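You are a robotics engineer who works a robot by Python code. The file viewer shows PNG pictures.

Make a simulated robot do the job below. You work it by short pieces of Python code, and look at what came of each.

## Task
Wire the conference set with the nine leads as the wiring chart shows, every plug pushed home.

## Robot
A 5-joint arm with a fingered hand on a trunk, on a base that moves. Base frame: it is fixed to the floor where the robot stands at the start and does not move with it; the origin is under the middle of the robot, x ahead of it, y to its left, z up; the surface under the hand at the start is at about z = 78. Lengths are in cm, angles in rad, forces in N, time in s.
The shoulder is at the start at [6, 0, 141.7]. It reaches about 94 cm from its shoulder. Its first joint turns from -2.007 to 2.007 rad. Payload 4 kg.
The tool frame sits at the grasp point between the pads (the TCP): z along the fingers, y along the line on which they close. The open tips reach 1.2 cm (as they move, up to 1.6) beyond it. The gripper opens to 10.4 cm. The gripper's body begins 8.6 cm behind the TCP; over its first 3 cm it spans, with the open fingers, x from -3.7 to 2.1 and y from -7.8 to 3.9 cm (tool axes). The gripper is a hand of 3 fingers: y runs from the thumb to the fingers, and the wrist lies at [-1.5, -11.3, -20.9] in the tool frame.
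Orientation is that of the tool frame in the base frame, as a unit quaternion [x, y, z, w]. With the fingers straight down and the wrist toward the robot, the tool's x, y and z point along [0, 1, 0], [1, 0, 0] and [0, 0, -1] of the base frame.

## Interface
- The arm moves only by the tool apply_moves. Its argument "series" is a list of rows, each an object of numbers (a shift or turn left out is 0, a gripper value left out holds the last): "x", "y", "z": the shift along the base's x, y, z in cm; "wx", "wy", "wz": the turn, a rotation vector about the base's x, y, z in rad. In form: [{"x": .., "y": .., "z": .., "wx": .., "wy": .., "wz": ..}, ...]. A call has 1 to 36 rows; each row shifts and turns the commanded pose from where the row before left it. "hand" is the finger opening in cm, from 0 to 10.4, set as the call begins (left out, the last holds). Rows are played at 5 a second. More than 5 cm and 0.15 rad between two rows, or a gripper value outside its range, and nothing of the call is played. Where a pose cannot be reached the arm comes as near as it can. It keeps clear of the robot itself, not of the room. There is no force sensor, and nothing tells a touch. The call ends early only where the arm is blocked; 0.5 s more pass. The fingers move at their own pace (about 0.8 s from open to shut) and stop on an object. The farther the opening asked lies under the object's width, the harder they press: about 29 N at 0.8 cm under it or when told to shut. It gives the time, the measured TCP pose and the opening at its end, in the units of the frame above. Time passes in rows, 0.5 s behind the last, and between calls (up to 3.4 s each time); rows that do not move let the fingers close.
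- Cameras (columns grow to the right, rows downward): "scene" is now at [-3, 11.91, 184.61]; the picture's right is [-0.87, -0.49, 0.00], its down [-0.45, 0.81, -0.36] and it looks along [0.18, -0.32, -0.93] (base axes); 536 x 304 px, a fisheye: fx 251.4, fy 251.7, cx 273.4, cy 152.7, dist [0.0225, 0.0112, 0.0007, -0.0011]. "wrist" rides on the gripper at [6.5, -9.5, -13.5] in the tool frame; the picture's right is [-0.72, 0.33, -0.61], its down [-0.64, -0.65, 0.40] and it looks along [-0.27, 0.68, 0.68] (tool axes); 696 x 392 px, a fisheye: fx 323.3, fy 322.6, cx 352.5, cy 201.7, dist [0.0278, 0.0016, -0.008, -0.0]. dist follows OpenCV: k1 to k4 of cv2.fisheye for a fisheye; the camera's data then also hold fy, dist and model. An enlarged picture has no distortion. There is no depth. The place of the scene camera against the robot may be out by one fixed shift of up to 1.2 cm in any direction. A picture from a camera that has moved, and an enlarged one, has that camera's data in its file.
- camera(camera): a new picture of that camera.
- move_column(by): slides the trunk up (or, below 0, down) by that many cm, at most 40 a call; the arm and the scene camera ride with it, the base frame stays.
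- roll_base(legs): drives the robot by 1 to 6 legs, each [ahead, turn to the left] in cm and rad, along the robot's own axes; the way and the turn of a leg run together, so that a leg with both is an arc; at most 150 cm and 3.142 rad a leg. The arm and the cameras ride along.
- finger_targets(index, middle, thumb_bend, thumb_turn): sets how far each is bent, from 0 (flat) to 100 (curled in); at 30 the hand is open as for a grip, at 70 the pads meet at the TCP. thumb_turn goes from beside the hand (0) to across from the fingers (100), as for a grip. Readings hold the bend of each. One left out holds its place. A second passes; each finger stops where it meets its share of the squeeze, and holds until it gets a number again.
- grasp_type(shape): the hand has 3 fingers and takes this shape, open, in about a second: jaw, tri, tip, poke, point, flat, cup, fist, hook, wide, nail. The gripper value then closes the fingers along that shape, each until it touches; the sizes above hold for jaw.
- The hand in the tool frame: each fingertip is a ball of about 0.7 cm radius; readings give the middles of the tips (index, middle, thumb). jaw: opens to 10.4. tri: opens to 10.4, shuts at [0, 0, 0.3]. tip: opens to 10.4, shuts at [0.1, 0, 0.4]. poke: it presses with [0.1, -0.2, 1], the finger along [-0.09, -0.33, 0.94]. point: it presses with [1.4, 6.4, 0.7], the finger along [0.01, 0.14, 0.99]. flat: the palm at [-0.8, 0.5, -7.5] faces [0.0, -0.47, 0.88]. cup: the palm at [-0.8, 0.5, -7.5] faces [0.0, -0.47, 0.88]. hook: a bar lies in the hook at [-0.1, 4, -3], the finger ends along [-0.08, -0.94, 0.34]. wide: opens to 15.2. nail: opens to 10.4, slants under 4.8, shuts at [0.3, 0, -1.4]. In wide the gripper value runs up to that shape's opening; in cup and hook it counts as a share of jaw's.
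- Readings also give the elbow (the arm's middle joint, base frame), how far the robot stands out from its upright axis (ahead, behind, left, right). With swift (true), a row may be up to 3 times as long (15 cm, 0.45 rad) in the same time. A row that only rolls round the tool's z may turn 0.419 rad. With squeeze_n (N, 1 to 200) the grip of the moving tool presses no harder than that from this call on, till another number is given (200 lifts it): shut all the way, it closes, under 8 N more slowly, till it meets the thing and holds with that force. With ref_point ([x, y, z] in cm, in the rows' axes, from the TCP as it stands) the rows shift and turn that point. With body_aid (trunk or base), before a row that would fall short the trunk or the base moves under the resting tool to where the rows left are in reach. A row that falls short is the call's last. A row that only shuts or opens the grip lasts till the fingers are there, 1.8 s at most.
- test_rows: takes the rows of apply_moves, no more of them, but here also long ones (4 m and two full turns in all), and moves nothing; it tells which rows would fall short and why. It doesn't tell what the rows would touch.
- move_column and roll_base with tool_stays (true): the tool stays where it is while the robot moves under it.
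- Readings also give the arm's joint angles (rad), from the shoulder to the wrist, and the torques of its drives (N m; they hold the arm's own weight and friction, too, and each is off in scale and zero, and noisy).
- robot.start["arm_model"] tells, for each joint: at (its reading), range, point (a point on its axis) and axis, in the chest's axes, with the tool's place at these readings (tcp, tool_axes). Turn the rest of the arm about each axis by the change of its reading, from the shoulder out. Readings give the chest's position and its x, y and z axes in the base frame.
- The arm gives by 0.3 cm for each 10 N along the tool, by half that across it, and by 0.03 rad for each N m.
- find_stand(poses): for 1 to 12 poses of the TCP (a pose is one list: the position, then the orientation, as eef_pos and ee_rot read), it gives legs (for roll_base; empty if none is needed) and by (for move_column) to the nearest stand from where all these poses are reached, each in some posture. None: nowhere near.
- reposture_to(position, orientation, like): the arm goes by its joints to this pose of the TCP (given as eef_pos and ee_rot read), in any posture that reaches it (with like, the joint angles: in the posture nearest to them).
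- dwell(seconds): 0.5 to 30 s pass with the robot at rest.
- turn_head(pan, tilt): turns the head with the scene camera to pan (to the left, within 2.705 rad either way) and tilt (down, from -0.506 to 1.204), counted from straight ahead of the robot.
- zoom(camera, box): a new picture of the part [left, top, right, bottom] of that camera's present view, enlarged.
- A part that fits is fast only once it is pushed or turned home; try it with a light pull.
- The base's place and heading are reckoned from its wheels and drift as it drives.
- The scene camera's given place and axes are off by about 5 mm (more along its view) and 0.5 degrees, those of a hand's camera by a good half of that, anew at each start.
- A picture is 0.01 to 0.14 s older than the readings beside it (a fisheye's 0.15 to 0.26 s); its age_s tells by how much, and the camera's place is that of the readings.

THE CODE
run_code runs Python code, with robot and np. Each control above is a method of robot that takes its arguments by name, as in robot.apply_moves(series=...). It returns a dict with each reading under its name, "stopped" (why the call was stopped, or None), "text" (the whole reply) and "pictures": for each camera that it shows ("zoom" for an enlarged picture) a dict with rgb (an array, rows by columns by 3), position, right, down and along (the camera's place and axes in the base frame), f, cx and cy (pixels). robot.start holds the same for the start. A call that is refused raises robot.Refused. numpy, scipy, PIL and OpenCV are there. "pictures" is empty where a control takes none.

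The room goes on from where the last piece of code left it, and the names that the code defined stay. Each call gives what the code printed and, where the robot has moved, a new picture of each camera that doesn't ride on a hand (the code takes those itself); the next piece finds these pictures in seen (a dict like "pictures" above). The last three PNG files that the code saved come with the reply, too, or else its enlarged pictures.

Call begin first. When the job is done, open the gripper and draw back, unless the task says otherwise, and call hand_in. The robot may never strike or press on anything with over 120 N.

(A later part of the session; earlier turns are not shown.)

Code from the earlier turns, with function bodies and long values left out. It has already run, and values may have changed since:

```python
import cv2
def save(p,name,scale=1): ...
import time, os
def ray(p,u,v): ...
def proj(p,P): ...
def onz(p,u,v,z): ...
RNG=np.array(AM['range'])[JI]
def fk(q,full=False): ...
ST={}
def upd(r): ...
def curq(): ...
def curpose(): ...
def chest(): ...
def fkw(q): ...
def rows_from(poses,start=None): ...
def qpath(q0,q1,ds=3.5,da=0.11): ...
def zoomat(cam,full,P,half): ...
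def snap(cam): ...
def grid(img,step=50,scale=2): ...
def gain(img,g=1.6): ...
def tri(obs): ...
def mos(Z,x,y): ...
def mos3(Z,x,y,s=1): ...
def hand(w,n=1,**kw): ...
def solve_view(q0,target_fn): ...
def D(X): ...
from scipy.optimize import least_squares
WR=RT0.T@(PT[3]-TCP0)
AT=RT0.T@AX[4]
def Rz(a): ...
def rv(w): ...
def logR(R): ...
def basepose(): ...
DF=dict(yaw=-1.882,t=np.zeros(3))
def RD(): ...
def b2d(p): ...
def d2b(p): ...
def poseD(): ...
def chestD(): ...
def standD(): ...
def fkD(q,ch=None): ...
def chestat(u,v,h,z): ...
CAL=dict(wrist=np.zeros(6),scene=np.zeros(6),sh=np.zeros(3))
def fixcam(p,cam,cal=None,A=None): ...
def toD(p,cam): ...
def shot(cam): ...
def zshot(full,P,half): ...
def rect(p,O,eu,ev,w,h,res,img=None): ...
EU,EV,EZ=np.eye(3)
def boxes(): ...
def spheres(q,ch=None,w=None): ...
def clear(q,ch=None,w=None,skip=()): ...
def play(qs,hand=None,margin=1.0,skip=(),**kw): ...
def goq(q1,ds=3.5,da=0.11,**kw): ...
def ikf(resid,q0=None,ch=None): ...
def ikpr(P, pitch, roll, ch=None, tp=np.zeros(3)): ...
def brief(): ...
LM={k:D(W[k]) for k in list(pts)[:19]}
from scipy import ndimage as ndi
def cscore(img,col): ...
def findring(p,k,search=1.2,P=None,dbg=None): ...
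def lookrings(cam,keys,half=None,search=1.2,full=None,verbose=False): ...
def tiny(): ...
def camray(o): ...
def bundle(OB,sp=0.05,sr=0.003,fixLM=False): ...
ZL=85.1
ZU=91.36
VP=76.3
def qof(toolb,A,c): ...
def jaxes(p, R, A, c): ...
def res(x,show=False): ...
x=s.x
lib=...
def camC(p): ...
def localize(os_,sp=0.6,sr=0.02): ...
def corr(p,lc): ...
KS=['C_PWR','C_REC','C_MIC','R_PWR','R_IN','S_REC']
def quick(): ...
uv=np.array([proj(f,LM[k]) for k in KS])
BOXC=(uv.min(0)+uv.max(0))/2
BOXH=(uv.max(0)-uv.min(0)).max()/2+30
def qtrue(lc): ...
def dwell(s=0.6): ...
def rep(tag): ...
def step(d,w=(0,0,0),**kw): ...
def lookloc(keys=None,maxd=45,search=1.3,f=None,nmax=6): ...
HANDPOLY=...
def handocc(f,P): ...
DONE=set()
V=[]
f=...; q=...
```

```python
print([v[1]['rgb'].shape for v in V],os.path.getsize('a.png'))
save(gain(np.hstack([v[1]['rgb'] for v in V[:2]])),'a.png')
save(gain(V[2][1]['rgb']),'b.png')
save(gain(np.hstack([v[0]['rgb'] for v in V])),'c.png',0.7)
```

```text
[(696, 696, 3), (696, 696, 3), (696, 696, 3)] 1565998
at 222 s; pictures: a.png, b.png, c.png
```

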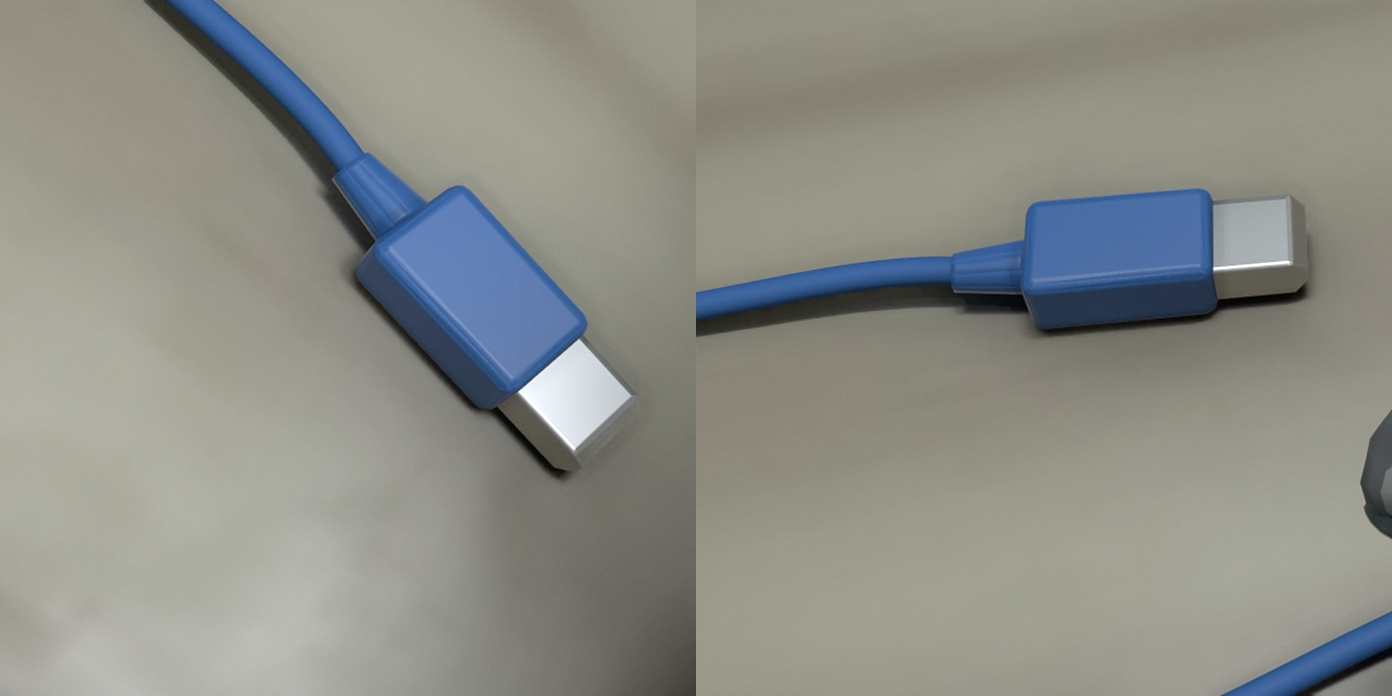

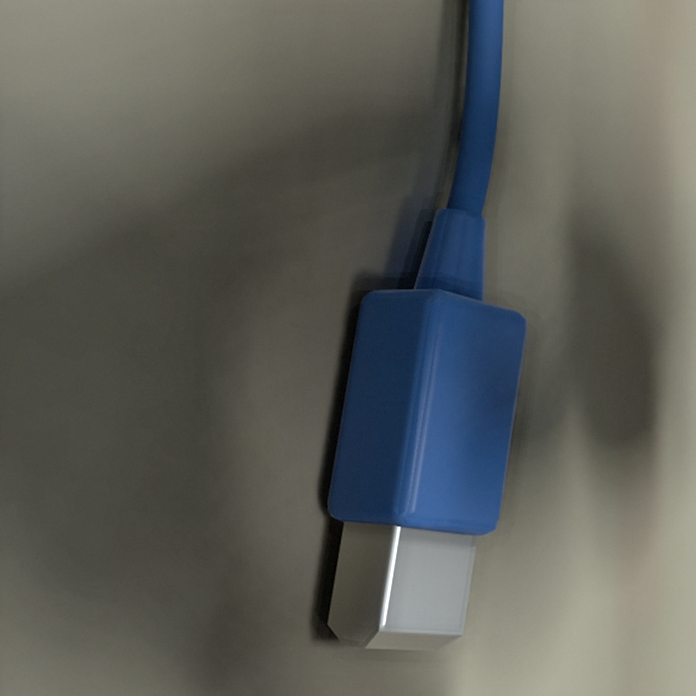

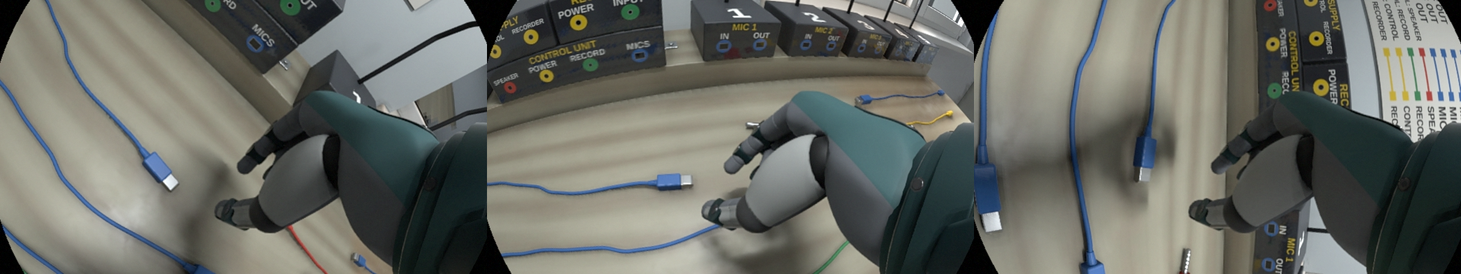

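```python
zs=[v[1] for v in V]
cs_={'fr':[(580,338),(519,203),(477,535)],'ff':[(638,396),(595,196),(462,634)],'nf':[(576,452),(597,263),(380,630)],'nr':[(513,392),(519,270),(398,527)]}
X={}
for k,l in cs_.items():
    X[k],e=tri([(z,*uv) for z,uv in zip(zs,l)]); print(k,X[k].round(2),round(e,3))
lib=r'''
from scipy.spatial import ConvexHull
# plug frame: origin at the middle of the body's front face, x towards the tip, y across, z up
DIM=dict(blue=dict(L=2.4,W=1.6,H=1.2,r=0.13,tl=1.2,tw=1.2,th=0.8,ch=0.18,bl=1.0,b0=0.4,b1=0.27),
 red=dict(L=2.4,R=0.6,r=0.1,tl=3.0,tr=0.317,bl=1.0,b0=0.4,b1=0.27),green=dict(L=2.4,R=0.6,r=0.1,tl=1.4,tr=0.175,bl=1.0,b0=0.4,b1=0.27),yellow=dict(L=2.4,R=0.6,r=0.1,tl=0.95,tr=0.275,bl=1.0,b0=0.4,b1=0.27))
_an=np.arange(32)*np.pi/16
def ringp(x,r): return np.stack([np.full(32,x),r*np.cos(_an),r*np.sin(_an)],1)
_oct=np.array([[np.cos(a)*np.cos(b),np.sin(a)*np.cos(b),np.sin(b)] for a in np.linspace(0,np.pi/2,4) for b in np.linspace(0,np.pi/2,4)])
def parts(col,d=None):
    d=d or DIM[col]; L=d['L']; r=d['r']
    if col=='blue':
        body=np.vstack([(np.array([L/2-r,d['W']/2-r,d['H']/2-r])+_oct*r)*s+[-L/2,0,0] for s in [np.array([a,b,c]) for a in(1,-1) for b in(1,-1) for c in(1,-1)]])
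        c=d['ch']; tip=np.array([[x,sy*(d['tw']/2-k),sz*(d['th']/2-k)] for x,k in((0,0),(d['tl']-c,0),(d['tl'],c*0.8)) for sy in(1,-1) for sz in(1,-1)])
    else:
        R=d['R']; body=np.vstack([ringp(-r+r*np.sin(a),R-r+r*np.cos(a)) for a in(0,.8,1.57)]+[ringp(-L+r-r*np.sin(a),R-r+r*np.cos(a)) for a in(0,.8,1.57)])
        t=d['tr']; c=d.get('ch',t*0.6); tip=np.vstack([ringp(0,t),ringp(d['tl']-c,t),ringp(d['tl'],t-c*0.8)])
    boot=np.vstack([ringp(-L,d['b0']),ringp(-L-d['bl'],d['b1'])])
    return dict(body=body,tip=tip,boot=boot)
def hull2(p,P3,X,R):
    uv=proj(p,X+P3@R.T); h=ConvexHull(uv).vertices; return uv[h],h
def fingerocc(p,pts3,ref=None):
    # True where the sight line to a point passes through thumb or index (wrist pictures)
    tp,tR=p['tool']; T=p['tips']; c=p['position']; out=np.zeros(len(pts3),bool)
    th=T[2]; ix=T[0]; S=[]
    for s in np.linspace(0,1,8):
        S.append((th+np.array([0,-0.25,-1.9])*s,0.76+0.2*s)); S.append((ix+np.array([0,0.25,-1.9])*s,0.76+0.1*s))
        S.append((th+np.array([0,-0.25,-1.9])+np.array([0.1,-1.1,-3.0])*s,0.98+0.2*s))
        S.append((th+np.array([0.1,-1.35,-4.9])+np.array([0.0,-0.8,-3.0])*s,1.45+0.4*s))
    d=pts3-c; Ln=np.linalg.norm(d,axis=1); d=d/Ln[:,None]
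    for x,r in S:
        x=tp+tR@x-c; t=d@x; dist=np.sqrt(np.maximum(x@x-t*t,0)); out|=(dist<r+0.03)&(t-np.sqrt(np.maximum(r*r-dist*dist,0))<Ln+0.05)
    return out
def prep(p,col):
    key='sc_'+col
    if key not in p:
        f=p['rgb'].astype(np.float32); s=cscore(p['rgb'],col)/(f.sum(2)/3+12)*60
        p[key]=cv2.GaussianBlur(s,(0,0),1.0); p['gr']=cv2.GaussianBlur(np.log(f.sum(2)/3+10)*30,(0,0),1.0)
    return p[key],p['gr']
def contour(p,col,X,R,d=None,use=('body','tip','boot'),clip=None):
    PP=parts(col,d); H={k:hull2(p,PP[k],X,R) for k in PP}; out=[]
    camx=(p['position']-X)@R[:,0]; ppc=p['f']/((X-p['position'])@p['along'])
    for k in use:
        uv,h=H[k]; n=len(h); cen=uv.mean(0); acc=0; sp=max(0.09*ppc,2.0)
        for i in range(n):
            a,b=uv[i],uv[(i+1)%n]; l=np.linalg.norm(b-a)
            if l<1e-6: continue
            nn=np.array([b[1]-a[1],a[0]-b[0]])/l
            if nn@(a-cen)<0: nn=-nn
            while acc<l:
                s=acc/l; acc+=sp; m=a+(b-a)*s; Pm=PP[k][h[i]]*(1-s)+PP[k][h[(i+1)%n]]*s
                if clip is not None and Pm[0]>clip: continue
                ins=lambda o,mg: cv2.pointPolygonTest(H[o][0].astype(np.float32),(float(m[0]),float(m[1])),True)>-mg
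                if k=='body' and (ins('boot',0.06*ppc) or (camx>0 and ins('tip',0.06*ppc))): continue
                if k=='tip' and ins('body',0.08*ppc): continue
                if k=='boot' and (ins('body',0.08*ppc) or Pm[0]<-DIM[col]['L']-DIM[col]['bl']+0.05): continue
                out.append((k,h[i],h[(i+1)%n],s,m,nn,Pm))
            acc-=l
    return out,ppc
def edges(p,col,X,R,rng,d=None,use=('body','tip','boot'),occ=True,clip=None):
    C,ppc=contour(p,col,X,R,d,use,clip); S,G=prep(p,col)
    if not C: return []
    M=np.array([c[4] for c in C]); N=np.array([c[5] for c in C]); P3=X+np.array([c[6] for c in C])@R.T
    ok=np.ones(len(C),bool)
    if occ and p['cam']=='wrist': ok=~fingerocc(p,P3)
    Hh,Ww=S.shape; ok&=(M[:,0]>4)&(M[:,0]<Ww-5)&(M[:,1]>4)&(M[:,1]<Hh-5)
    rp=max(rng*ppc,3.0); ts=np.arange(-rp,rp+0.01,0.5); XY=M[:,None,:]+ts[None,:,None]*N[:,None,:]
    ds=-np.gradient(ndi.map_coordinates(S,[XY[...,1],XY[...,0]],order=1,mode='nearest'),0.5,axis=1)
    dg=np.abs(np.gradient(ndi.map_coordinates(G,[XY[...,1],XY[...,0]],order=1,mode='nearest'),0.5,axis=1))
    wt=np.exp(-0.5*(ts/rp*1.1)**2); out=[]
    for i,c in enumerate(C):
        if not ok[i]: continue
        g=dg[i] if c[0]=='tip' else ds[i]; j=(g*wt).argmax()
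        if j in(0,len(ts)-1) or g[j]<(0.9 if c[0]=='tip' else 1.3): continue
        den=g[j-1]-2*g[j]+g[j+1]; o=np.clip(0.5*(g[j-1]-g[j+1])/den,-1,1) if den<0 else 0
        out.append(dict(k=c[0],i0=c[1],i1=c[2],s=c[3],m=c[4]+(ts[j]+0.5*o)*c[5],n=c[5],P=c[6],ppc=ppc))
    return out
def fitplug(ps,col,X,R,prior=None,rngs=(0.35,0.2,0.1,0.06),use=('body','tip','boot'),occ=True,clip=None,sig=0.02):
    X=np.array(X,float); R=np.array(R)
    for rg in rngs:
        E=[edges(p,col,X,R,rg,use=use,occ=occ,clip=clip) for p in ps]
        A=[(p,np.array([e['P'] for e in e_]),np.array([e['m'] for e in e_]),np.array([e['n'] for e in e_]),e_[0]['ppc'],np.array([{'tip':0.6,'boot':0.6,'body':1}[e['k']] for e in e_])) for p,e_ in zip(ps,E) if len(e_)>3]
        if not A: return X,R,dict(n=0,rms=9,E=E)
        def res(x):
            Xn=X+x[:3]; Rn=R@rv(x[3:]); o=[((proj(p,Xn+P@Rn.T)-m)*n).sum(1)/ppc/sig*w for p,P,m,n,ppc,w in A]
            r=np.concatenate(o); r=np.sign(r)*np.sqrt(2*k2*np.log1p(r*r/(2*k2)))
            return np.r_[r*0.6,prior(Xn,Rn) if prior else [],x[3:]/0.5]
        k2=(max(rg/0.1,0.7))**2
        s=least_squares(res,np.zeros(6),x_scale=[.1,.1,.1,.05,.05,.05]); X=X+s.x[:3]; R=R@rv(s.x[3:])
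    e=np.concatenate([((proj(p,X+P@R.T)-m)*n).sum(1)/ppc for p,P,m,n,ppc,w in A])
    return X,R,dict(n=len(e),inl=int((np.abs(e)<0.03).sum()),rms=round(float(np.sqrt(np.median(e**2))*10),3),E=E)
def draw(p,col,X,R,E=None,crop=None,g=1.6,extra=(),size=None):
    im=gain(p['rgb'],g).copy(); PP=parts(col)
    for k in PP:
        uv,_=hull2(p,PP[k],X,R); cv2.polylines(im,[(uv*16).astype(np.int32)],True,(255,0,255),1,cv2.LINE_AA,4)
    for e in (E or []): cv2.circle(im,(int(e['m'][0]*16),int(e['m'][1]*16)),20,(0,255,0),-1,cv2.LINE_AA,4)
    for P in extra:
        u,v=proj(p,P); cv2.drawMarker(im,(int(round(u)),int(round(v))),(0,255,255),cv2.MARKER_CROSS,12,1)
    if crop:
        c=proj(p,X-R[:,0]*0.8); h=int(crop*p['f']/((X-p['position'])@p['along']))
        im=cv2.getRectSubPix(im,(2*h,2*h),(float(c[0]),float(c[1]))); im=cv2.resize(im,(size or 500,size or 500),interpolation=cv2.INTER_AREA if 2*h>(size or 500) else cv2.INTER_CUBIC)
    return im
def fitdims(ps,col,X,R,names,iters=(0.15,0.08,0.05)):
    d=dict(DIM[col])
    for rg in iters:
        E=[edges(p,col,X,R,rg,d=d) for p in ps]
        def res(x):
            dd=dict(d); dd.update({k:d[k]+x[6+len(ps)*3+i] for i,k in enumerate(names)}); PP=parts(col,dd); Rn=R@rv(x[3:6]); o=[]
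            for j,(p,e_) in enumerate(zip(ps,E)):
                P=np.array([PP[e['k']][e['i0']]*(1-e['s'])+PP[e['k']][e['i1']]*e['s'] for e in e_]); dx=x[6+3*j:9+3*j]
                o.append(((proj(p,X+x[:3]+dx+P@Rn.T)-np.array([e['m'] for e in e_]))*np.array([e['n'] for e in e_])).sum(1)/e_[0]['ppc']/0.015); o.append(dx/0.03)
            return np.concatenate(o+[x[6+len(ps)*3:]/0.2,x[3:6]/0.2])
        s=least_squares(res,np.zeros(6+len(ps)*3+len(names)),loss='soft_l1'); x=s.x; X=X+x[:3]; R=R@rv(x[3:6]); d.update({k:round(float(d[k]+x[6+len(ps)*3+i]),3) for i,k in enumerate(names)})
    return X,R,d,x[6:6+3*len(ps)]
'''
exec(lib); open('lib4.py','w').write(lib)
ax=(X['ff']+X['nf']-X['fr']-X['nr']); X0=(X['fr']+X['nr'])/2-[0,0,0.4]; R0=Rz(np.arctan2(ax[1],ax[0]))
Xp,Rp,info=fitplug(zs,'blue',X0,R0); print(Xp,logR(Rp),info['n'],info['rms'])
Xp,Rp,d,dx=fitdims(zs,'blue',Xp,Rp,['L','W','H','tl','tw','th','b0','b1']); print(Xp,logR(Rp),d,dx); DIM['blue']=d
Xp,Rp,info=fitplug(zs,'blue',Xp,Rp,rngs=(0.08,0.05))
save(np.hstack([draw(z,'blue',Xp,Rp,e,crop=3,size=600) for z,e in zip(zs,info['E'])]),'a.png')
```

```text
fr [-9.1  60.81 78.84] 0.05
ff [-8.01 60.72 78.75] 0.057
nf [-8.18 59.66 78.68] 0.048
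nr [-9.28 59.73 78.82] 0.036
[-9.215 60.397 78.171] [ 0.175  0.036 -0.147] 340 0.167
[-9.201 60.222 78.474] [-0.026 -0.004 -0.166] {'L': 2.564, 'W': 1.465, 'H': 1.199, 'r': 0.13, 'tl': 1.082, 'tw': 1.052, 'th': 0.923, 'ch': 0.18, 'bl': 1.0, 'b0': 0.38, 'b1': 0.261} [-0.002  0.059 -0.019 -0.001 -0.013 -0.006  0.003 -0.017  0.033]
at 222 s; pictures: a.png
```

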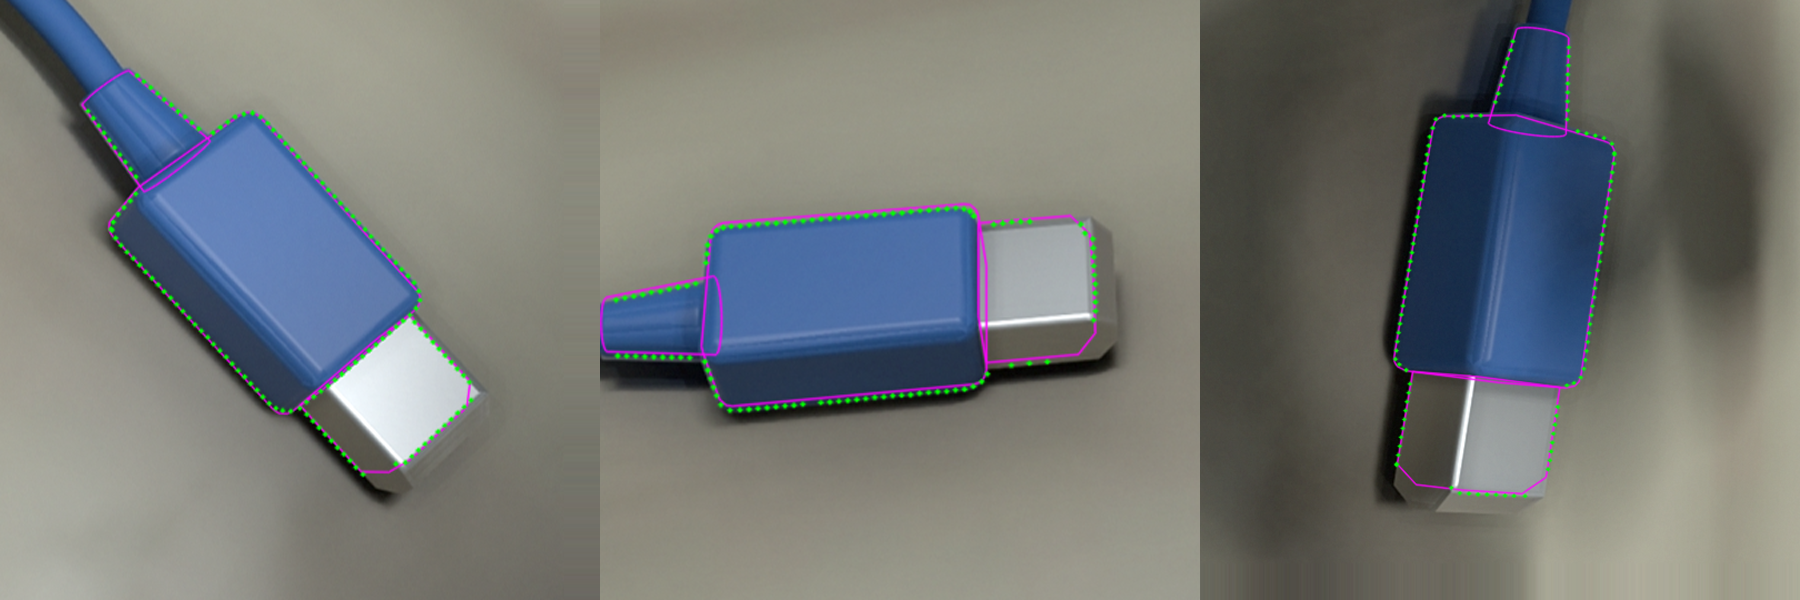

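```python
DIM['blue'].update(L=2.6,W=1.5,H=1.2,tl=1.4,tw=1.15,th=0.8,ch=0.25,b0=0.38,b1=0.26); ZD=77.9
f=V[-1][0]; tp,tR=f['tool']; CAMP=tR.T@(f['position']-tp); CAMR=tR.T@camC(f); print(CAMP,CAMR.T)
WP={k:f[k] for k in('f','fy','cx','cy','dist','model')}
lib=r'''
def vcam(p,R):
    C=R@CAMR; return dict(WP,position=p+R@CAMP,right=C[:,0],down=C[:,1],along=C[:,2])
def lookat(P,dist,roll,elev,pix=(230,170),ch=None):
    P=np.array(P,float); dc=ray(dict(WP,right=EU,down=EV,along=EZ),*pix); c,A=ch or chestD(); d=A.T@(P-c)
    def res(q):
        p,R=fkD(q,(c,A)); cp=p+R@CAMP; v=P-cp; n=np.linalg.norm(v)
        return np.r_[20*((R@CAMR).T@v/n-dc),0.7*(n-dist),4*(q[4]-roll),12*(np.arcsin(-v[2]/n)-elev)]
    return least_squares(res,[-np.arctan2(d[1],d[0]-6),1.3,1.8,-0.9,roll],bounds=(RNG[:,0],RNG[:,1])).x
'''
exec(lib); open('lib5.py','w').write(lib)
ORT=[]
for u in (-48.6,-29,-16,2.5,16.5,30.5,44.5,58.5):
    zc=89.5 if -40<u<-5 else 86.5
    q=lookat([u,VP,zc],27,0.3,0.35); print(u,q,fkD(q)[0],clear(q))
    goq(q); f,lc=lookloc()
    z=corr(zshot(f,[u,VP,zc],100 if zc>88 else 80),lc); ORT.append((u,z))
res_=0.025
O=np.hstack([rect(z,[u,VP,89],EU,EZ,14,14,0.04) for u,z in ORT[:4]]); O2=np.hstack([rect(z,[u,VP,89],EU,EZ,14,14,0.04) for u,z in ORT[4:]])
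save(gain(np.vstack([O,O2])),'a.png')
```

```text
[  6.448  -9.762 -13.865] [[-0.719  0.325 -0.614]
 [-0.64  -0.655  0.402]
 [-0.271  0.682  0.679]]
-48.6 [-0.474  1.514  1.153 -0.754  0.3  ] [-36.743  70.943  87.785] (2.77, 'tip', 'stack')
loc ['SPK', 'C_PWR', 'C_REC'] [-0.1  -0.07  0.04] [0.    0.001 0.   ] 0.03
-29 [-0.244  1.303  1.641 -1.031  0.3  ] [-18.674  68.383  90.785] (5.27, 'tip', 'stack')
loc ['C_SPK', 'S_CTL', 'C_PWR', 'S_REC', 'M1I', 'M1O'] [0.   0.08 0.13] [ 0.004 -0.    -0.002] 0.07
-16 [-0.07   1.275  1.774 -1.136  0.3  ] [-7.205 66.711 90.785] (7.24, 'tip', 'stack')
loc ['C_PWR', 'S_REC', 'C_REC', 'R_PWR', 'C_MIC', 'R_IN'] [ 0.05 -0.03  0.11] [ 0.002 -0.    -0.004] 0.04
2.5 [ 0.191  1.354  1.749 -1.191  0.3  ] [ 8.53  64.77  87.786] (7.85, 'tip', 'desk')
loc ['C_MIC', 'M1I', 'M1O'] [ 0.21  0.05 -0.01] [0.    0.002 0.008] 0.02
16.5 [ 0.378  1.367  1.68  -1.134  0.3  ] [20.284 63.851 87.786] (7.85, 'tip', 'desk')
loc ['M1O', 'M2I', 'M2O', 'M3I'] [ 0.11 -0.11  0.02] [ 0.    -0.002  0.001] 0.04
30.5 [ 0.545  1.403  1.515 -1.005  0.3  ] [32.155 63.394 87.785] (7.85, 'tip', 'desk')
loc ['M2O', 'M3I', 'M3O', 'M4I'] [0.11 0.06 0.02] [ 0.001 -0.002  0.001] 0.03
44.5 [ 0.687  1.492  1.221 -0.8    0.3  ] [44.317 63.29  87.784] (7.85, 'tip', 'desk')
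loc ['M3O', 'M4I', 'M4O', 'M5I', 'M5O'] [ 0.19 -0.07  0.11] [ 0.001 -0.002  0.   ] 0.02
58.5 [ 0.803  1.74   0.612 -0.44   0.3  ] [56.805 63.399 87.784] (7.85, 'tip', 'desk')
loc ['M4O', 'M5I', 'M5O'] [ 0.29 -0.07  0.13] [ 0.002 -0.001  0.002] 0.01
at 239 s; pictures: scene, a.png
```

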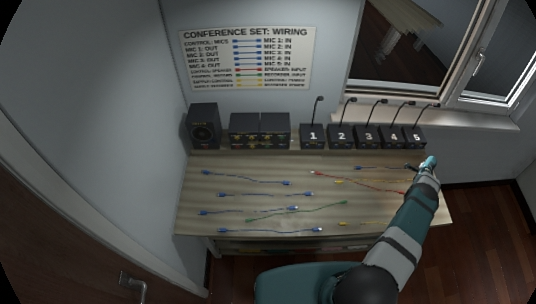

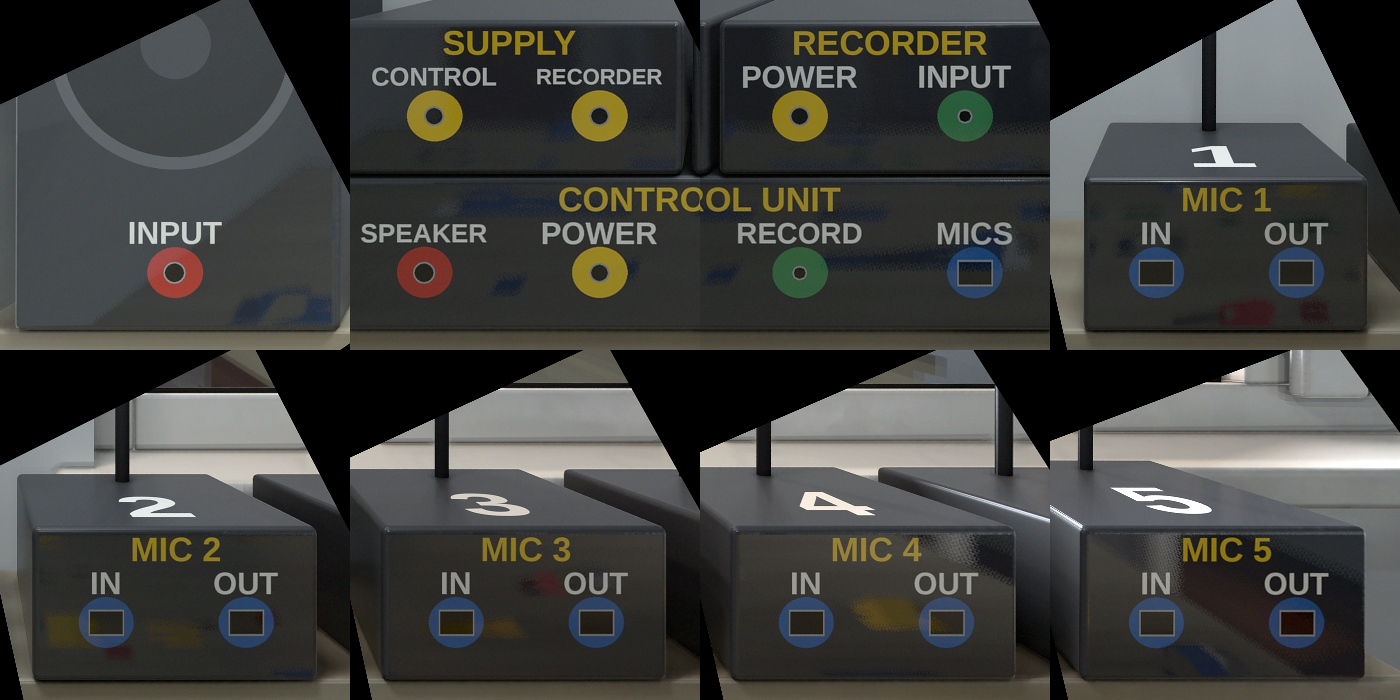

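```python
PATCH={}
PRES=0.03
def feat(im):
    f=im.astype(np.float32); return np.sqrt(f.max(2)+4)
def addp(name,z,u,zc,w,h):
    P=np.array([u,VP,zc]); PATCH[name]=dict(P=P,w=w,h=h,T=feat(rect(z,P,EU,EZ,w,h,PRES)))
zo=[z for u,z in ORT]
src=dict(SPK=0,C_SPK=1,C_PWR=1,S_CTL=1,S_REC=1,C_REC=2,C_MIC=2,R_PWR=2,R_IN=2)
for k in LM:
    z=zo[src[k]] if k in src else zo[2+int(k[1])]; u,_,zc=LM[k]
    addp(k,z,u,zc,2.58,2.28)
    if k[0]=='M': addp(k+'_l',z,u,zc+1.6,1.8 if k[2]=='I' else 2.88,1.14)
    else:
        hw=dict(SPK=1.0,C_MIC=0.8,R_IN=1.0).get(k,1.3)
        addp(k+'_l',z,u-hw,zc+1.6,2*hw+0.4,1.14); addp(k+'_r',z,u+hw,zc+1.6,2*hw+0.4,1.14)
for i in range(5): addp('mic%d'%(i+1),zo[3+i],2.55+14*i,ZL+2.95,3.9,1.26)
addp('sup_l',zo[1],-31,ZU+2.95,3,1.26); addp('sup_r',zo[1],-28.2,ZU+2.95,3,1.26); addp('rec_l',zo[2],-17.5,ZU+2.95,4,1.26); addp('rec_r',zo[2],-13.4,ZU+2.95,4,1.26)
addp('cu_l',zo[1],-26,ZL+2.95,3.6,1.26); addp('cu_r',zo[2],-18,ZL+2.95,3.6,1.26)
for nm,du in (('a',-2.6),('b',2.6)): addp('cone'+nm,zo[0],-48.6+du,ZL+5.2,2.4,2.4)
del PATCH['conea'],PATCH['coneb']
lib=r'''
def findpatch(p,k,search,thr=0.62):
    Pa=PATCH[k]; P=Pa['P']; H,Wd=p['rgb'].shape[:2]
    if (P-p['position'])@p['along']<1: return None
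    cs=proj(p,P+np.array([[a*Pa['w']/2,0,b*Pa['h']/2] for a in(1,-1) for b in(1,-1)]))
    if cs.min()<2 or cs[:,0].max()>Wd-3 or cs[:,1].max()>H-3: return None
    T=Pa['T']; m=int(search/PRES); im=feat(rect(p,P,EU,EZ,(T.shape[1]+2*m)*PRES,(T.shape[0]+2*m)*PRES,PRES))
    su=1/np.linalg.norm(proj(p,P+EU*0.1)-proj(p,P))*0.1/PRES; sz=1/np.linalg.norm(proj(p,P+EZ*0.1)-proj(p,P))*0.1/PRES
    T=cv2.GaussianBlur(T,(0,0),sigmaX=max(0.7*su,0.8),sigmaY=max(0.7*sz,0.8)); im=cv2.GaussianBlur(im,(0,0),0.8)
    cc=cv2.matchTemplate(im,T,cv2.TM_CCOEFF_NORMED); y,x=np.unravel_index(cc.argmax(),cc.shape); sc=cc[y,x]
    if sc<thr or x in(0,2*m) or y in(0,2*m): return None
    dx=0.5*(cc[y,x-1]-cc[y,x+1])/(cc[y,x-1]-2*sc+cc[y,x+1]); dy=0.5*(cc[y-1,x]-cc[y+1,x])/(cc[y-1,x]-2*sc+cc[y+1,x])
    Q=P+EU*(x+dx-m)*PRES-EZ*(y+dy-m)*PRES
    return dict(k=k,Q=Q,uv=proj(p,Q),sc=float(sc),p=p,P=P)
def pkeys(): return [k for k in PATCH if k not in DONE]
def solveloc(os_,P,sp,sr,sig=0.012,planar=False):
    pos=P['position']; C=camC(P); d=np.array([camray(o) for o in os_]); L=np.array([o['P'] for o in os_])
    c0=P['tool'][0] if P['cam']=='wrist' else pos
    sp=np.ones(3)*sp; sr=np.ones(3)*sr
    def err(x):
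        M=rv(x[3:]); p=c0+M@(pos-c0)+x[:3]; e=(L-p)@(M@C); dist=np.linalg.norm(e,axis=1)[:,None]; return (e/dist-d)*dist/np.maximum(1,dist/25)
    x=np.zeros(6)
    for k in (0.3,0.08,0.03):
        def res(x):
            e=err(x); n2=(e*e).sum(1); w=np.sqrt(k*k*np.log1p(n2/k/k)/np.maximum(n2,1e-12)); return np.r_[(e*w[:,None]).ravel()/sig,x[:3]/sp,x[3:]/sr]
        x=least_squares(res,x,x_scale=[1,1,1,.03,.03,.03]).x
    e=np.linalg.norm(err(x),axis=1); inl=e<0.05; M=rv(x[3:])
    return dict(M=M,t=c0+x[:3]-M@c0,x=x,rms=round(float(np.sqrt((e[inl]**2).mean())*10),2) if inl.any() else 9,n=int(inl.sum()),N=len(e),keys=[o['k'] for o,i in zip(os_,inl) if i],tool=(c0+M@(P['tool'][0]-c0)+x[:3],M@P['tool'][1]))
def locpics(ps,search=1.0,sp=0.4,sr=0.008,maxd=60):
    ks=[k for k in pkeys() if np.linalg.norm(PATCH[k]['P']-ps[0]['position'])<maxd]
    os_=[o for p in ps for o in (findpatch(p,k,search) for k in ks) if o]
    if len(os_)<2: return None
    dq=np.array([o['Q']-o['P'] for o in os_]); tol=0.25+search*0.25
    cnt=[(np.linalg.norm(dq-a,axis=1)<tol).sum() for a in dq]; a=dq[int(np.argmax(cnt))]; os_=[o for o,b in zip(os_,dq) if np.linalg.norm(a-b)<tol*1.6]
    lc=solveloc(os_,ps[0],sp,sr)
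    os_=[o for p in [corr(p,lc) for p in ps] for o in (findpatch(p,k,0.3,0.72) for k in ks) if o]
    if len(os_)<2: return None
    return solveloc(os_,ps[0],sp,sr)
def setDF(M,t):
    # fold a planar correction (desk coords: X -> M X + t) into the desk frame
    a=np.arctan2(M[1,0],M[0,0]); c=chestD()[0]; c2=M@c+t; c2[2]=c[2]; cb=d2b(c)
    DF['yaw']-=a; DF['t']=cb-RD()@c2
def headto(P):
    c,A=chestD(); d=A.T@(np.array(P,float)-c)-np.array([-3,14,46.])
    return upd(robot.turn_head(pan=float(np.clip(np.arctan2(d[1],d[0]),-2.6,2.6)),tilt=float(np.clip(np.arctan2(-d[2],np.hypot(d[0],d[1])),-0.4,1.2))))
def headloc(search=4.0,us=(-36,-10,22,50),aim=None):
    s=standD(); headto(aim if aim is not None else [np.clip(s[0]*0.6,-10,35),VP,86]); dwell(0.6); f=shot('scene'); zs=[]
    for u in us:
        P=np.array([u,VP,88.]); x=proj(f,P)
        if 30<x[0]<506 and 20<x[1]<284 and np.linalg.norm(P-f['position'])<150: zs.append(zshot(f,P,44))
    lc=locpics(zs,search,sp=[search,search,0.15],sr=[0.002,0.002,0.04],maxd=200)
    if lc is None or lc['n']<4: print('headloc FAILED',lc and lc['n']); return f,None
    setDF(lc['M'],lc['t']); print('headloc',lc['n'],lc['N'],lc['rms'],lc['x'].round(3),'stand',standD().round(3))
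    return toD(f['raw'],'scene'),lc
def wloc(P,half=100,search=1.0,extra=(),quiet=False,wait=0.7):
    if wait: dwell(wait)
    f=vcam(*poseD()); f.update(cam='wrist',rgb=np.zeros((392,696,1)))
    zs=[zshot(f,P,half)]+[zshot(f,a,h) for a,h in extra]
    lc=locpics(zs,search)
    if not quiet: print('wloc',None if lc is None else (lc['n'],lc['N'],lc['rms'],lc['x'][:3].round(2),lc['x'][3:].round(4)))
    return zs,lc
def wrap(a): return (a+np.pi)%(2*np.pi)-np.pi
def legs(L):
    r=upd(robot.roll_base(legs=[[float(a),float(b)] for a,b in L]))
    if r['stopped']: print('BASE STOP',r['stopped'])
    return r
def drive(u,v,h=np.pi/2,vl=3.0):
    s=standD()
    if abs(u-s[0])>1.2:
        if s[1]>vl+1: legs([[(vl-s[1])/np.sin(s[2]),0]]); s=standD()
        um=u-(v-vl)/np.tan(h); d=np.array([um-s[0],min(v,vl)-s[1]]); a=np.arctan2(d[1],d[0]); n=np.linalg.norm(d)
        if abs(a)>np.pi/2 and a<0 or a>np.pi*0.75: a=wrap(a+np.pi); n=-n
        if a<-np.pi/4: a=wrap(a+np.pi); n=-n
        legs([[0,wrap(a-s[2])]]); legs([[n,0]]); legs([[0,wrap(h-standD()[2])]])
        headloc()
    s=standD(); d=np.array([u-s[0],v-s[1]])
    if d[1]>3:
        a=np.clip(np.arctan2(d[1],d[0]),h-0.25,h+0.25)
        if abs(a-s[2])>0.03: legs([[0,a-s[2]]])
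    s=standD()
    if abs(v-s[1])>0.4: legs([[(v-s[1])/np.sin(s[2]),0]])
    return headloc(search=2)
'''
exec(lib); open('lib6.py','w').write(lib)
for u,z in ORT: 
    lc=locpics([z]); print(u,lc['n'],lc['N'],lc['rms'],lc['x'].round(3))
for f_,z in V: 
    lc=locpics([f_]); print(lc and (lc['n'],lc['N'],lc['rms'],lc['x'].round(3)))
QTUCK=np.array([0.9,0.35,2.3,-0.3,0]); print(fk(QTUCK)[0])
goq(ikpr([45,45,105],0.8,0)); goq(QTUCK); brief()
t0=time.time(); f,lc=headloc(); print(time.time()-t0); tiny()
```

```text
-48.6 3 3 0.01 [-0.01   0.019 -0.009  0.     0.     0.   ]
-29 16 16 0.01 [-0.001 -0.007 -0.002  0.     0.    -0.   ]
-16 16 16 0.02 [ 0.006 -0.002 -0.008  0.001  0.     0.001]
2.5 5 5 0.01 [ 0.     0.002 -0.005  0.001 -0.    -0.   ]
16.5 5 5 0.01 [-0.003  0.004 -0.008  0.001 -0.    -0.   ]
30.5 5 5 0.01 [-0.003  0.006 -0.009  0.001 -0.    -0.   ]
44.5 5 5 0.01 [-0.001  0.008 -0.009  0.    -0.    -0.   ]
58.5 5 5 0.01 [ 0.002  0.009 -0.009  0.    -0.    -0.   ]
(3, 3, 0.05, array([ 0.054,  0.055, -0.036,  0.002, -0.001, -0.   ]))
(36, 36, 0.12, array([ 0.127, -0.02 , -0.047,  0.   ,  0.002,  0.004]))
(16, 16, 0.1, array([ 0.052, -0.008, -0.009,  0.005, -0.   , -0.002]))
[ 37.913 -37.798 -17.938]
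t 243.4 tcp [ 37.1   37.04 112.04] q [ 0.895  0.353  2.302 -0.307  0.002] w 2.63 stand [-0.831 -0.79   1.564] z 130.55
headloc 83 83 0.06 [-0.102  0.02  -0.064  0.    -0.001 -0.001] stand [-0.981 -0.842  1.563]
10.87763261795044
at 245 s; pictures: scene, t.png
```

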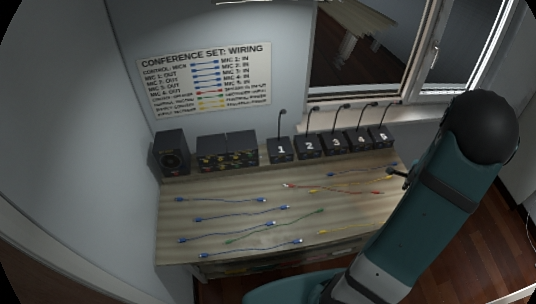

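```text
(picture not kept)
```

```python
lib=r'''
def topview(us=(-42,-14,14,42,64),vc=57,res=0.08,u0=-62,u1=72,v0=34,v1=78,half=46,aim=None,z=None):
    z=ZD+0.6 if z is None else z
    if aim is not None: headto(aim); dwell(0.6)
    f=shot('scene'); O=[(u0+u1)/2,(v0+v1)/2,z]; T=rect(f,O,EU,EV,u1-u0,v1-v0,res); zs=[]
    for u in us:
        x=proj(f,[u,vc,z])
        if not(20<x[0]<516 and 10<x[1]<294): continue
        zz=zshot(f,[u,vc,z],half); zs.append(zz); m=rect(zz,O,EU,EV,u1-u0,v1-v0,res,img=np.full(zz['rgb'].shape[:2],255,np.uint8))>=255
        m=cv2.erode(m.astype(np.uint8),np.ones((5,5)))>0; T[m]=rect(zz,O,EU,EV,u1-u0,v1-v0,res)[m]
    return dict(T=T,res=res,u0=u0,v1=v1,z=z,f=f,zs=zs)
THR=dict(blue=9,red=22,green=7,yellow=30)
def nscore(img,col): return cscore(img,col)/(img.astype(np.float32).sum(2)/3+12)*60
def findplugs(TV,cols=('blue','red','green','yellow')):
    out=[]; res=TV['res']
    for col in cols:
        m=(cv2.GaussianBlur(nscore(TV['T'],col),(0,0),0.7)>THR[col]).astype(np.uint8); k=int(0.95/res)|1
        b=cv2.morphologyEx(m,cv2.MORPH_OPEN,cv2.getStructuringElement(cv2.MORPH_ELLIPSE,(k,k))); n,lab,st,ce=cv2.connectedComponentsWithStats(b)
        for i in range(1,n):
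            A=st[i,4]*res*res
            if not 2.0<A<8: continue
            ys,xs=np.nonzero(lab==i); Pq=np.stack([xs,ys],1)-ce[i]; e=np.linalg.svd(Pq,full_matrices=False)[2][0]
            g=lambda s:sum(ndi.map_coordinates(m.astype(np.float32),[[ce[i][1]+s*e[1]*t/res+o*e[0]/res],[ce[i][0]+s*e[0]*t/res-o*e[1]/res]],order=1)[0] for t in np.arange(1.6,3.2,0.2) for o in(-.3,-.15,0,.15,.3))
            if g(1)>g(-1): e=-e
            c=np.array([TV['u0']+(ce[i][0]+.5)*res,TV['v1']-(ce[i][1]+.5)*res,TV['z']]); a=np.arctan2(-e[1],e[0])
            out.append(dict(col=col,c=c,a=a))
    return out
def showtop(TV,PL=(),name='a.png',scale=1):
    im=gain(TV['T'],1.5).copy(); res=TV['res']; px=lambda u,v:(int((u-TV['u0'])/res),int((TV['v1']-v)/res))
    for u in range(-60,80,10):
        cv2.line(im,px(u,TV['v1']),px(u,TV['v1']-0.8),(255,255,255),1); cv2.putText(im,str(u),px(u+.2,TV['v1']-1.6),0,0.4,(255,255,255))
    for v in range(40,80,10):
        cv2.line(im,px(TV['u0'],v),px(TV['u0']+.8,v),(255,255,255),1); cv2.putText(im,str(v),px(TV['u0']+1,v),0,0.4,(255,255,255))
    for p in PL: cv2.arrowedLine(im,px(*p['c'][:2]),px(p['c'][0]+4.5*np.cos(p['a']),p['c'][1]+4.5*np.sin(p['a'])),(255,0,255),1)
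    save(im,name,scale)
    for p in PL: print(p['col'],p['c'][:2].round(1),round(np.degrees(p['a'])))
def plugXR(p): R=Rz(p['a']); return np.r_[p['c'][:2],ZD+HC[p['col']]]+R[:,0]*DIM[p['col']]['L']/2,R
HC=dict(blue=0.6,red=0.6,green=0.6,yellow=0.6)
'''
exec(lib); open('lib7.py','w').write(lib)
goq([1.6,0.35,2.3,-0.3,0])
TV=topview(aim=[5,60,78]); PL=findplugs(TV); showtop(TV,PL)
```

```text
blue [25.7 68.5] -175
blue [63.5 68.2] 8
blue [-48.2  66.3] 165
blue [-10.8  60.6] -7
blue [-1.2 54.8] 4
blue [-39.   54.3] 177
blue [14.6 50.2] 14
blue [-8.6 47.9] 5
blue [-46.3  45.2] -179
blue [-26.7  42.3] -170
blue [ 0.8 37.8] 1
blue [-37.1  37.6] 178
red [ 4.8 65.5] 164
red [44.6 53.6] -15
green [14.4 50.1] 13
green [-26.4  42.4] -169
yellow [55.7 60.6] 3
yellow [14.3 60.6] -179
yellow [12.9 39.7] 178
yellow [54.5 37.8] 0
at 249 s; pictures: scene, a.png
```

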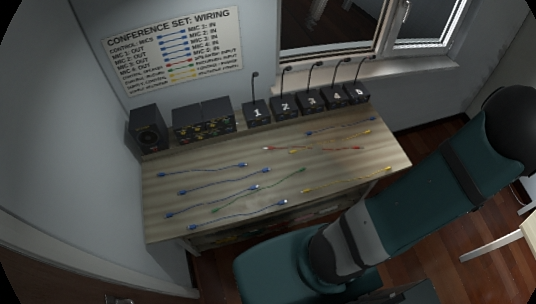

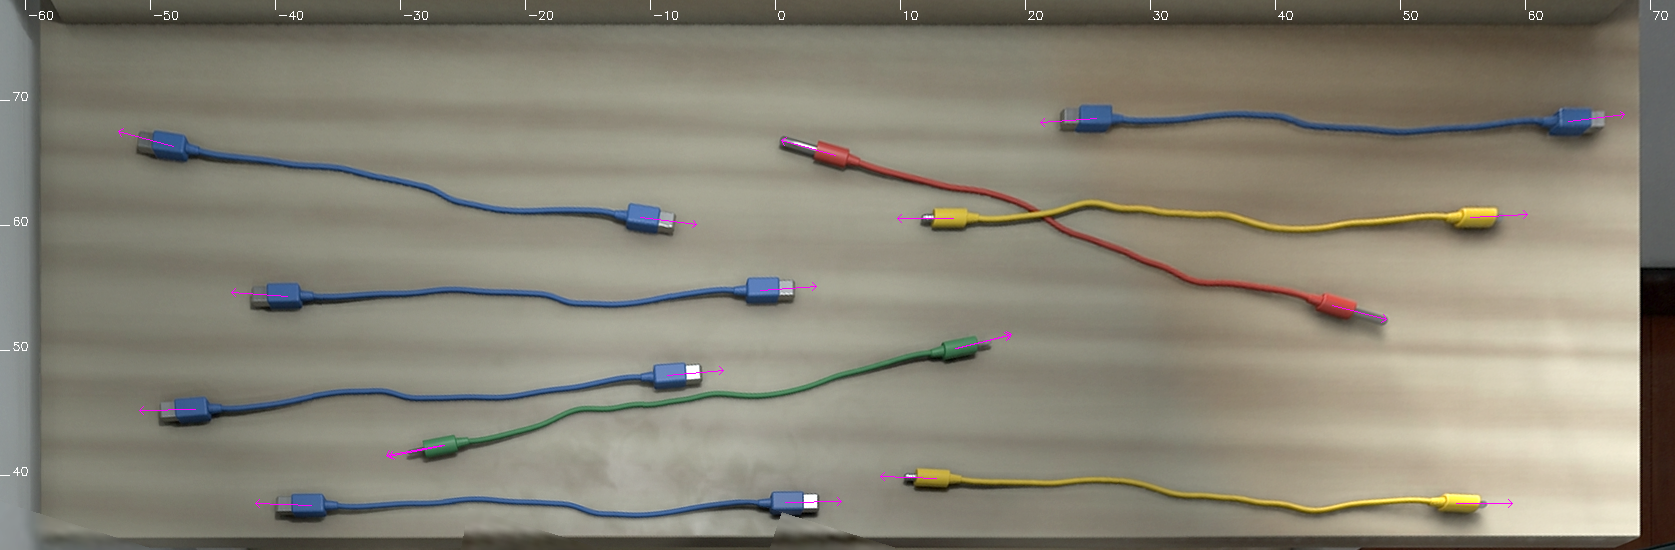

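```python
lib=r'''
def cscore(img,col):
    f=img.astype(np.float32); r,g,b=f[...,0],f[...,1],f[...,2]
    return dict(red=r-np.maximum(g,b),green=g-np.maximum(r,b*0.9),yellow=np.minimum(r,g*1.15)-b,blue=b-np.maximum(r,g*0.9))[col]
TIPM=np.array([0,0,0.33])
def graspR(Rp,t,opt):
    # tool axes for a plug with axes Rp (x to tip, z up); opt A: fingers on the plug's right
    d,l,up=Rp.T; z=np.sin(t)*d-np.cos(t)*up; y=-l if opt=='A' else l
    return np.stack([np.cross(y,z),y,z],1)
def standfor(p,R,vb,h=np.pi/2):
    w=p+R@WR; a=R@AT; rho=(w[1]-vb-6*np.sin(h))/a[1]; sh=w-a*rho
    return sh[0]-6*np.cos(h),np.linalg.norm((w-sh)[:2]),w[2]
def seedq(p,R,ch):
    c,A=ch; w=A.T@(p+R@WR-c); a=A.T@R@AT; az=np.arctan2(w[1],w[0]-6); pit=np.arcsin(-a[2]); rho=np.hypot(w[1],w[0]-6)
    if a[0]*np.cos(az)+a[1]*np.sin(az)<0: pit=np.pi-pit
    Dd=min(np.hypot(rho,w[2]),69.2); el=np.pi-np.arccos(np.clip((34.14**2+35.66**2-Dd**2)/(2*34.14*35.66),-1,1)); 
    q1=np.pi/2-np.arctan2(w[2],rho)-el*0.51-0.11; q2=el+0.214; q=np.array([-az,q1,q2,np.pi/2+pit-q1-q2,0.])
    R0=A@fk(q)[1]; ax=R0@AT; x1=R[:,0]-ax*(ax@R[:,0]); q[4]=np.arctan2(np.cross(R0[:,0],x1)@ax,R0[:,0]@x1); return q
def ikpose(p,R,ch=None,tp=np.zeros(3),Wm=None,q0=None):
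    ch=ch or chestD(); P=p+R@tp; Wm=np.eye(3)*5 if Wm is None else Wm
    q,f=ikf(lambda a,B:np.r_[(a+B@tp-P)*3,Wm@logR(B@R.T)],seedq(p,R,ch) if q0 is None else q0,ch)
    a,B=fkD(q,ch); return q,np.linalg.norm(a+B@tp-P),logR(B@R.T)
def pickik(X,Rp,opt,ch=None,back=1.5,dz=0.14,t=None,q0=None):
    ch=ch or chestD(); P=X-Rp[:,0]*back; P=np.r_[P[:2],X[2]+dz]; R=graspR(Rp,0.7 if t is None else t,opt)
    Wm=np.diag([40,0.01 if t is None else 20,10])@Rp.T
    for i in range(3 if t is None else 1):
        q,e,w=ikpose(P-R@TIPM,R,ch,TIPM,Wm,q0); q0=q; B=fkD(q,ch)[1]; tt=np.arctan2(B[:,2]@Rp[:,0],-B[2,2])
        if t is None: R=graspR(Rp,tt,opt)
    return q,e,np.degrees(tt),np.degrees(Rp.T@w)
RS=Rz(np.pi/2)
def line(P1,q1=None,tp=TIPM,n=None,ds=1.5,Wm=None,R=None):
    # straight path of tool point tp, orientation as near as may be to R
    q=curq(); p0,R0=fkD(q); P0=p0+R0@tp; R1=R0 if R is None else R; w=logR(R1@R0.T)
    n=n or int(max(1,np.ceil(np.linalg.norm(P1-P0)/ds),np.ceil(np.linalg.norm(w)/0.08))); qs=[]
    for i in range(1,n+1):
        Ri=rv(w*i/n)@R0; q,e,_=ikpose(P0+(P1-P0)*i/n-Ri@tp,Ri,None,tp,Wm,q)
        if e>0.15: raise RuntimeError('line out of reach %.2f'%e)
        qs.append(q)
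    return qs
def tipD(): p,R=poseD(); return p+R@TIPM
def shift(d,ds=1.5,R=None,tp=TIPM,Wm=None,**kw):
    p,R0=fkD(curq()); return play(line(p+R0@tp+np.array(d,float),ds=ds,R=R,tp=tp,Wm=Wm),**kw)
def column(z):
    d=z-chestD()[0][2]
    if abs(d)>0.5: upd(robot.move_column(by=float(d)))
'''
exec(lib); open('lib8.py','w').write(lib)
PL=findplugs(TV)
def near(u,v,PL_=None): return min(PL_ or PL,key=lambda p:np.hypot(p['c'][0]-u,p['c'][1]-v))
X,Rp=plugXR(near(25.7,68.5)); Rp=Rz(np.radians(180))
for t in (40,45,50,55):
    R=graspR(Rp,np.radians(t),'A'); u,rho,wz=standfor(X-1.5*Rp[:,0],R,10); ch=chestat(u,10,np.pi/2,112)
    q,e,tt,w=pickik(X,Rp,'A',ch); print('pick',t,round(u,1),round(rho,1),q,round(e,3),round(tt,1),w,clear(q,ch,3.2,skip=('tip',)))
    for k,opt in (('M5I','A'),('M4O','A'),('M3I','A'),('M2O','A'),('C_MIC','B'),('M2I','B')):
        R=graspR(RS,np.radians(t),opt); u,rho,wz=standfor(LM[k]-2.2*EV,R,11); ch=chestat(u,11,np.pi/2,112)
        q,e,tt,w=pickik(LM[k],RS,opt,ch,dz=0); print('   ',k,opt,round(u,1),round(rho,1),q,round(e,3),round(tt,1),clear(q,ch,1.5,skip=('tip',)))
```

```text
pick 40 75.6 54.1 [-0.704  1.149  1.452 -0.37   0.945] 0.0 39.8 [-0.  0. -0.] (1.22, 'f', 'desk')
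    M5I A -5.4 65.5 [0.86  1.335 0.807 0.082 0.956] 0.0 40.4 (1.75, 'f', 'mics')
    M4O A -13.8 65.5 [0.86  1.335 0.807 0.082 0.956] 0.0 40.4 (1.75, 'f', 'mics')
    M3I A -33.4 65.5 [0.86  1.335 0.807 0.082 0.956] 0.0 40.4 (1.75, 'f', 'mics')
    M2O A -41.8 65.5 [0.86  1.335 0.807 0.082 0.956] 0.0 40.4 (1.75, 'f', 'mics')
    C_MIC B 51.9 69.0 [-0.861  1.604  0.215  0.396 -0.968] 0.006 41.2 (1.76, 'f', 'stack')
    M2I B 77.6 69.0 [-0.861  1.604  0.215  0.396 -0.968] 0.006 41.2 (1.76, 'f', 'mics')
pick 45 80.4 56.4 [-0.751  1.229  1.315 -0.37   1.025] 0.0 44.7 [ 0. -0.  0.] (1.11, 'f', 'desk')
    M5I A 0.5 60.3 [ 0.813  1.183  1.175 -0.193  1.037] 0.0 45.5 (1.88, 'f', 'mics')
    M4O A -7.9 60.3 [ 0.813  1.183  1.175 -0.193  1.037] 0.0 45.5 (1.88, 'f', 'mics')
    M3I A -27.5 60.3 [ 0.813  1.183  1.175 -0.193  1.037] 0.0 45.5 (1.88, 'f', 'mics')
    M2O A -35.9 60.3 [ 0.813  1.183  1.175 -0.193  1.037] 0.0 45.5 (1.88, 'f', 'mics')
    C_MIC B 45.6 63.4 [-0.813  1.232  0.996 -0.062 -1.036] 0.0 45.4 (1.88, 'f', 'stack')
    M2I B 71.3 63.4 [-0.813  1.232  0.996 -0.062 -1.036] 0.0 45.4 (1.88, 'f', 'mics')
pick 50 84.7 58.6 [-0.791  1.316  1.164 -0.367  1.099] 0.0 49.7 [ 0. -0.  0.] (0.99, 'f', 'desk')
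    M5I A 5.0 56.3 [ 0.773  1.118  1.377 -0.393  1.111] 0.0 50.6 (1.99, 'f', 'mics')
    M4O A -3.4 56.3 [ 0.773  1.118  1.377 -0.393  1.111] 0.0 50.6 (1.99, 'f', 'mics')
    M3I A -23.0 56.3 [ 0.773  1.118  1.377 -0.393  1.111] 0.0 50.6 (1.99, 'f', 'mics')
    M2O A -31.4 56.3 [ 0.773  1.118  1.377 -0.393  1.111] 0.0 50.6 (1.99, 'f', 'mics')
    C_MIC B 40.7 59.0 [-0.774  1.129  1.262 -0.287 -1.11 ] 0.0 50.5 (1.99, 'f', 'stack')
    M2I B 66.5 59.0 [-0.774  1.129  1.262 -0.287 -1.11 ] 0.0 50.5 (1.99, 'f', 'mics')
pick 55 88.6 60.7 [-0.825  1.415  0.994 -0.358  1.167] 0.0 54.6 [ 0. -0.  0.] (0.86, 'f', 'desk')
    M5I A 8.4 53.1 [ 0.74   1.093  1.507 -0.561  1.181] 0.0 55.7 (2.09, 'f', 'mics')
    M4O A 0.0 53.1 [ 0.74   1.093  1.507 -0.561  1.181] 0.0 55.7 (2.09, 'f', 'mics')
    M3I A -19.6 53.1 [ 0.74   1.093  1.507 -0.561  1.181] 0.0 55.7 (2.09, 'f', 'mics')
    M2O A -28.0 53.1 [ 0.74   1.093  1.507 -0.561  1.181] 0.0 55.7 (2.09, 'f', 'mics')
    C_MIC B 36.9 55.5 [-0.74   1.08   1.428 -0.469 -1.18 ] 0.0 55.6 (2.09, 'f', 'stack')
    M2I B 62.7 55.5 [-0.74   1.08   1.428 -0.469 -1.18 ] 0.0 55.6 (2.09, 'f', 'mics')
at 249 s; pictures: none, as the robot has not moved
```

```python
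QT=np.array([0.0,0.2,2.5,-0.2,0.5]); print(fk(QT)[0])
goq(QT); brief()
f,lc=drive(84.7,10); brief(); print(ST['stands out']); tiny()
```

```text
[ 47.122   3.011 -18.208]
t 254.6 tcp [ -3.27  46.28 111.32] q [ 0.007  0.213  2.501 -0.206  0.497] w 2.63 stand [-0.965 -0.858  1.563] z 130.53
headloc 5 5 0.22 [ 0.072 -2.349 -0.052 -0.001 -0.001 -0.014] stand [85.147 -4.567  1.651]
headloc 8 8 0.16 [-0.128  1.309 -0.048 -0.    -0.001  0.   ] stand [84.514 11.46   1.602]
t 273.7 tcp [ 80.15  58.39 111.41] q [ 0.005  0.211  2.501 -0.206  0.499] w 2.63 stand [84.514 11.46   1.602] z 130.45
[51.6, 28.6, 32.6, 32.6]
at 274 s; pictures: scene, t.png
```

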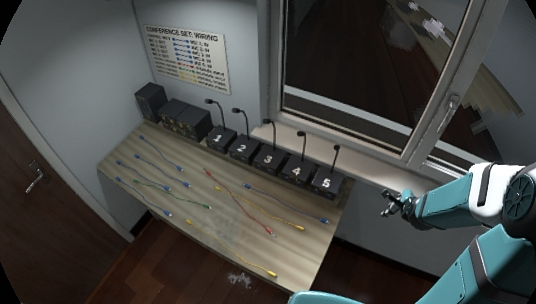

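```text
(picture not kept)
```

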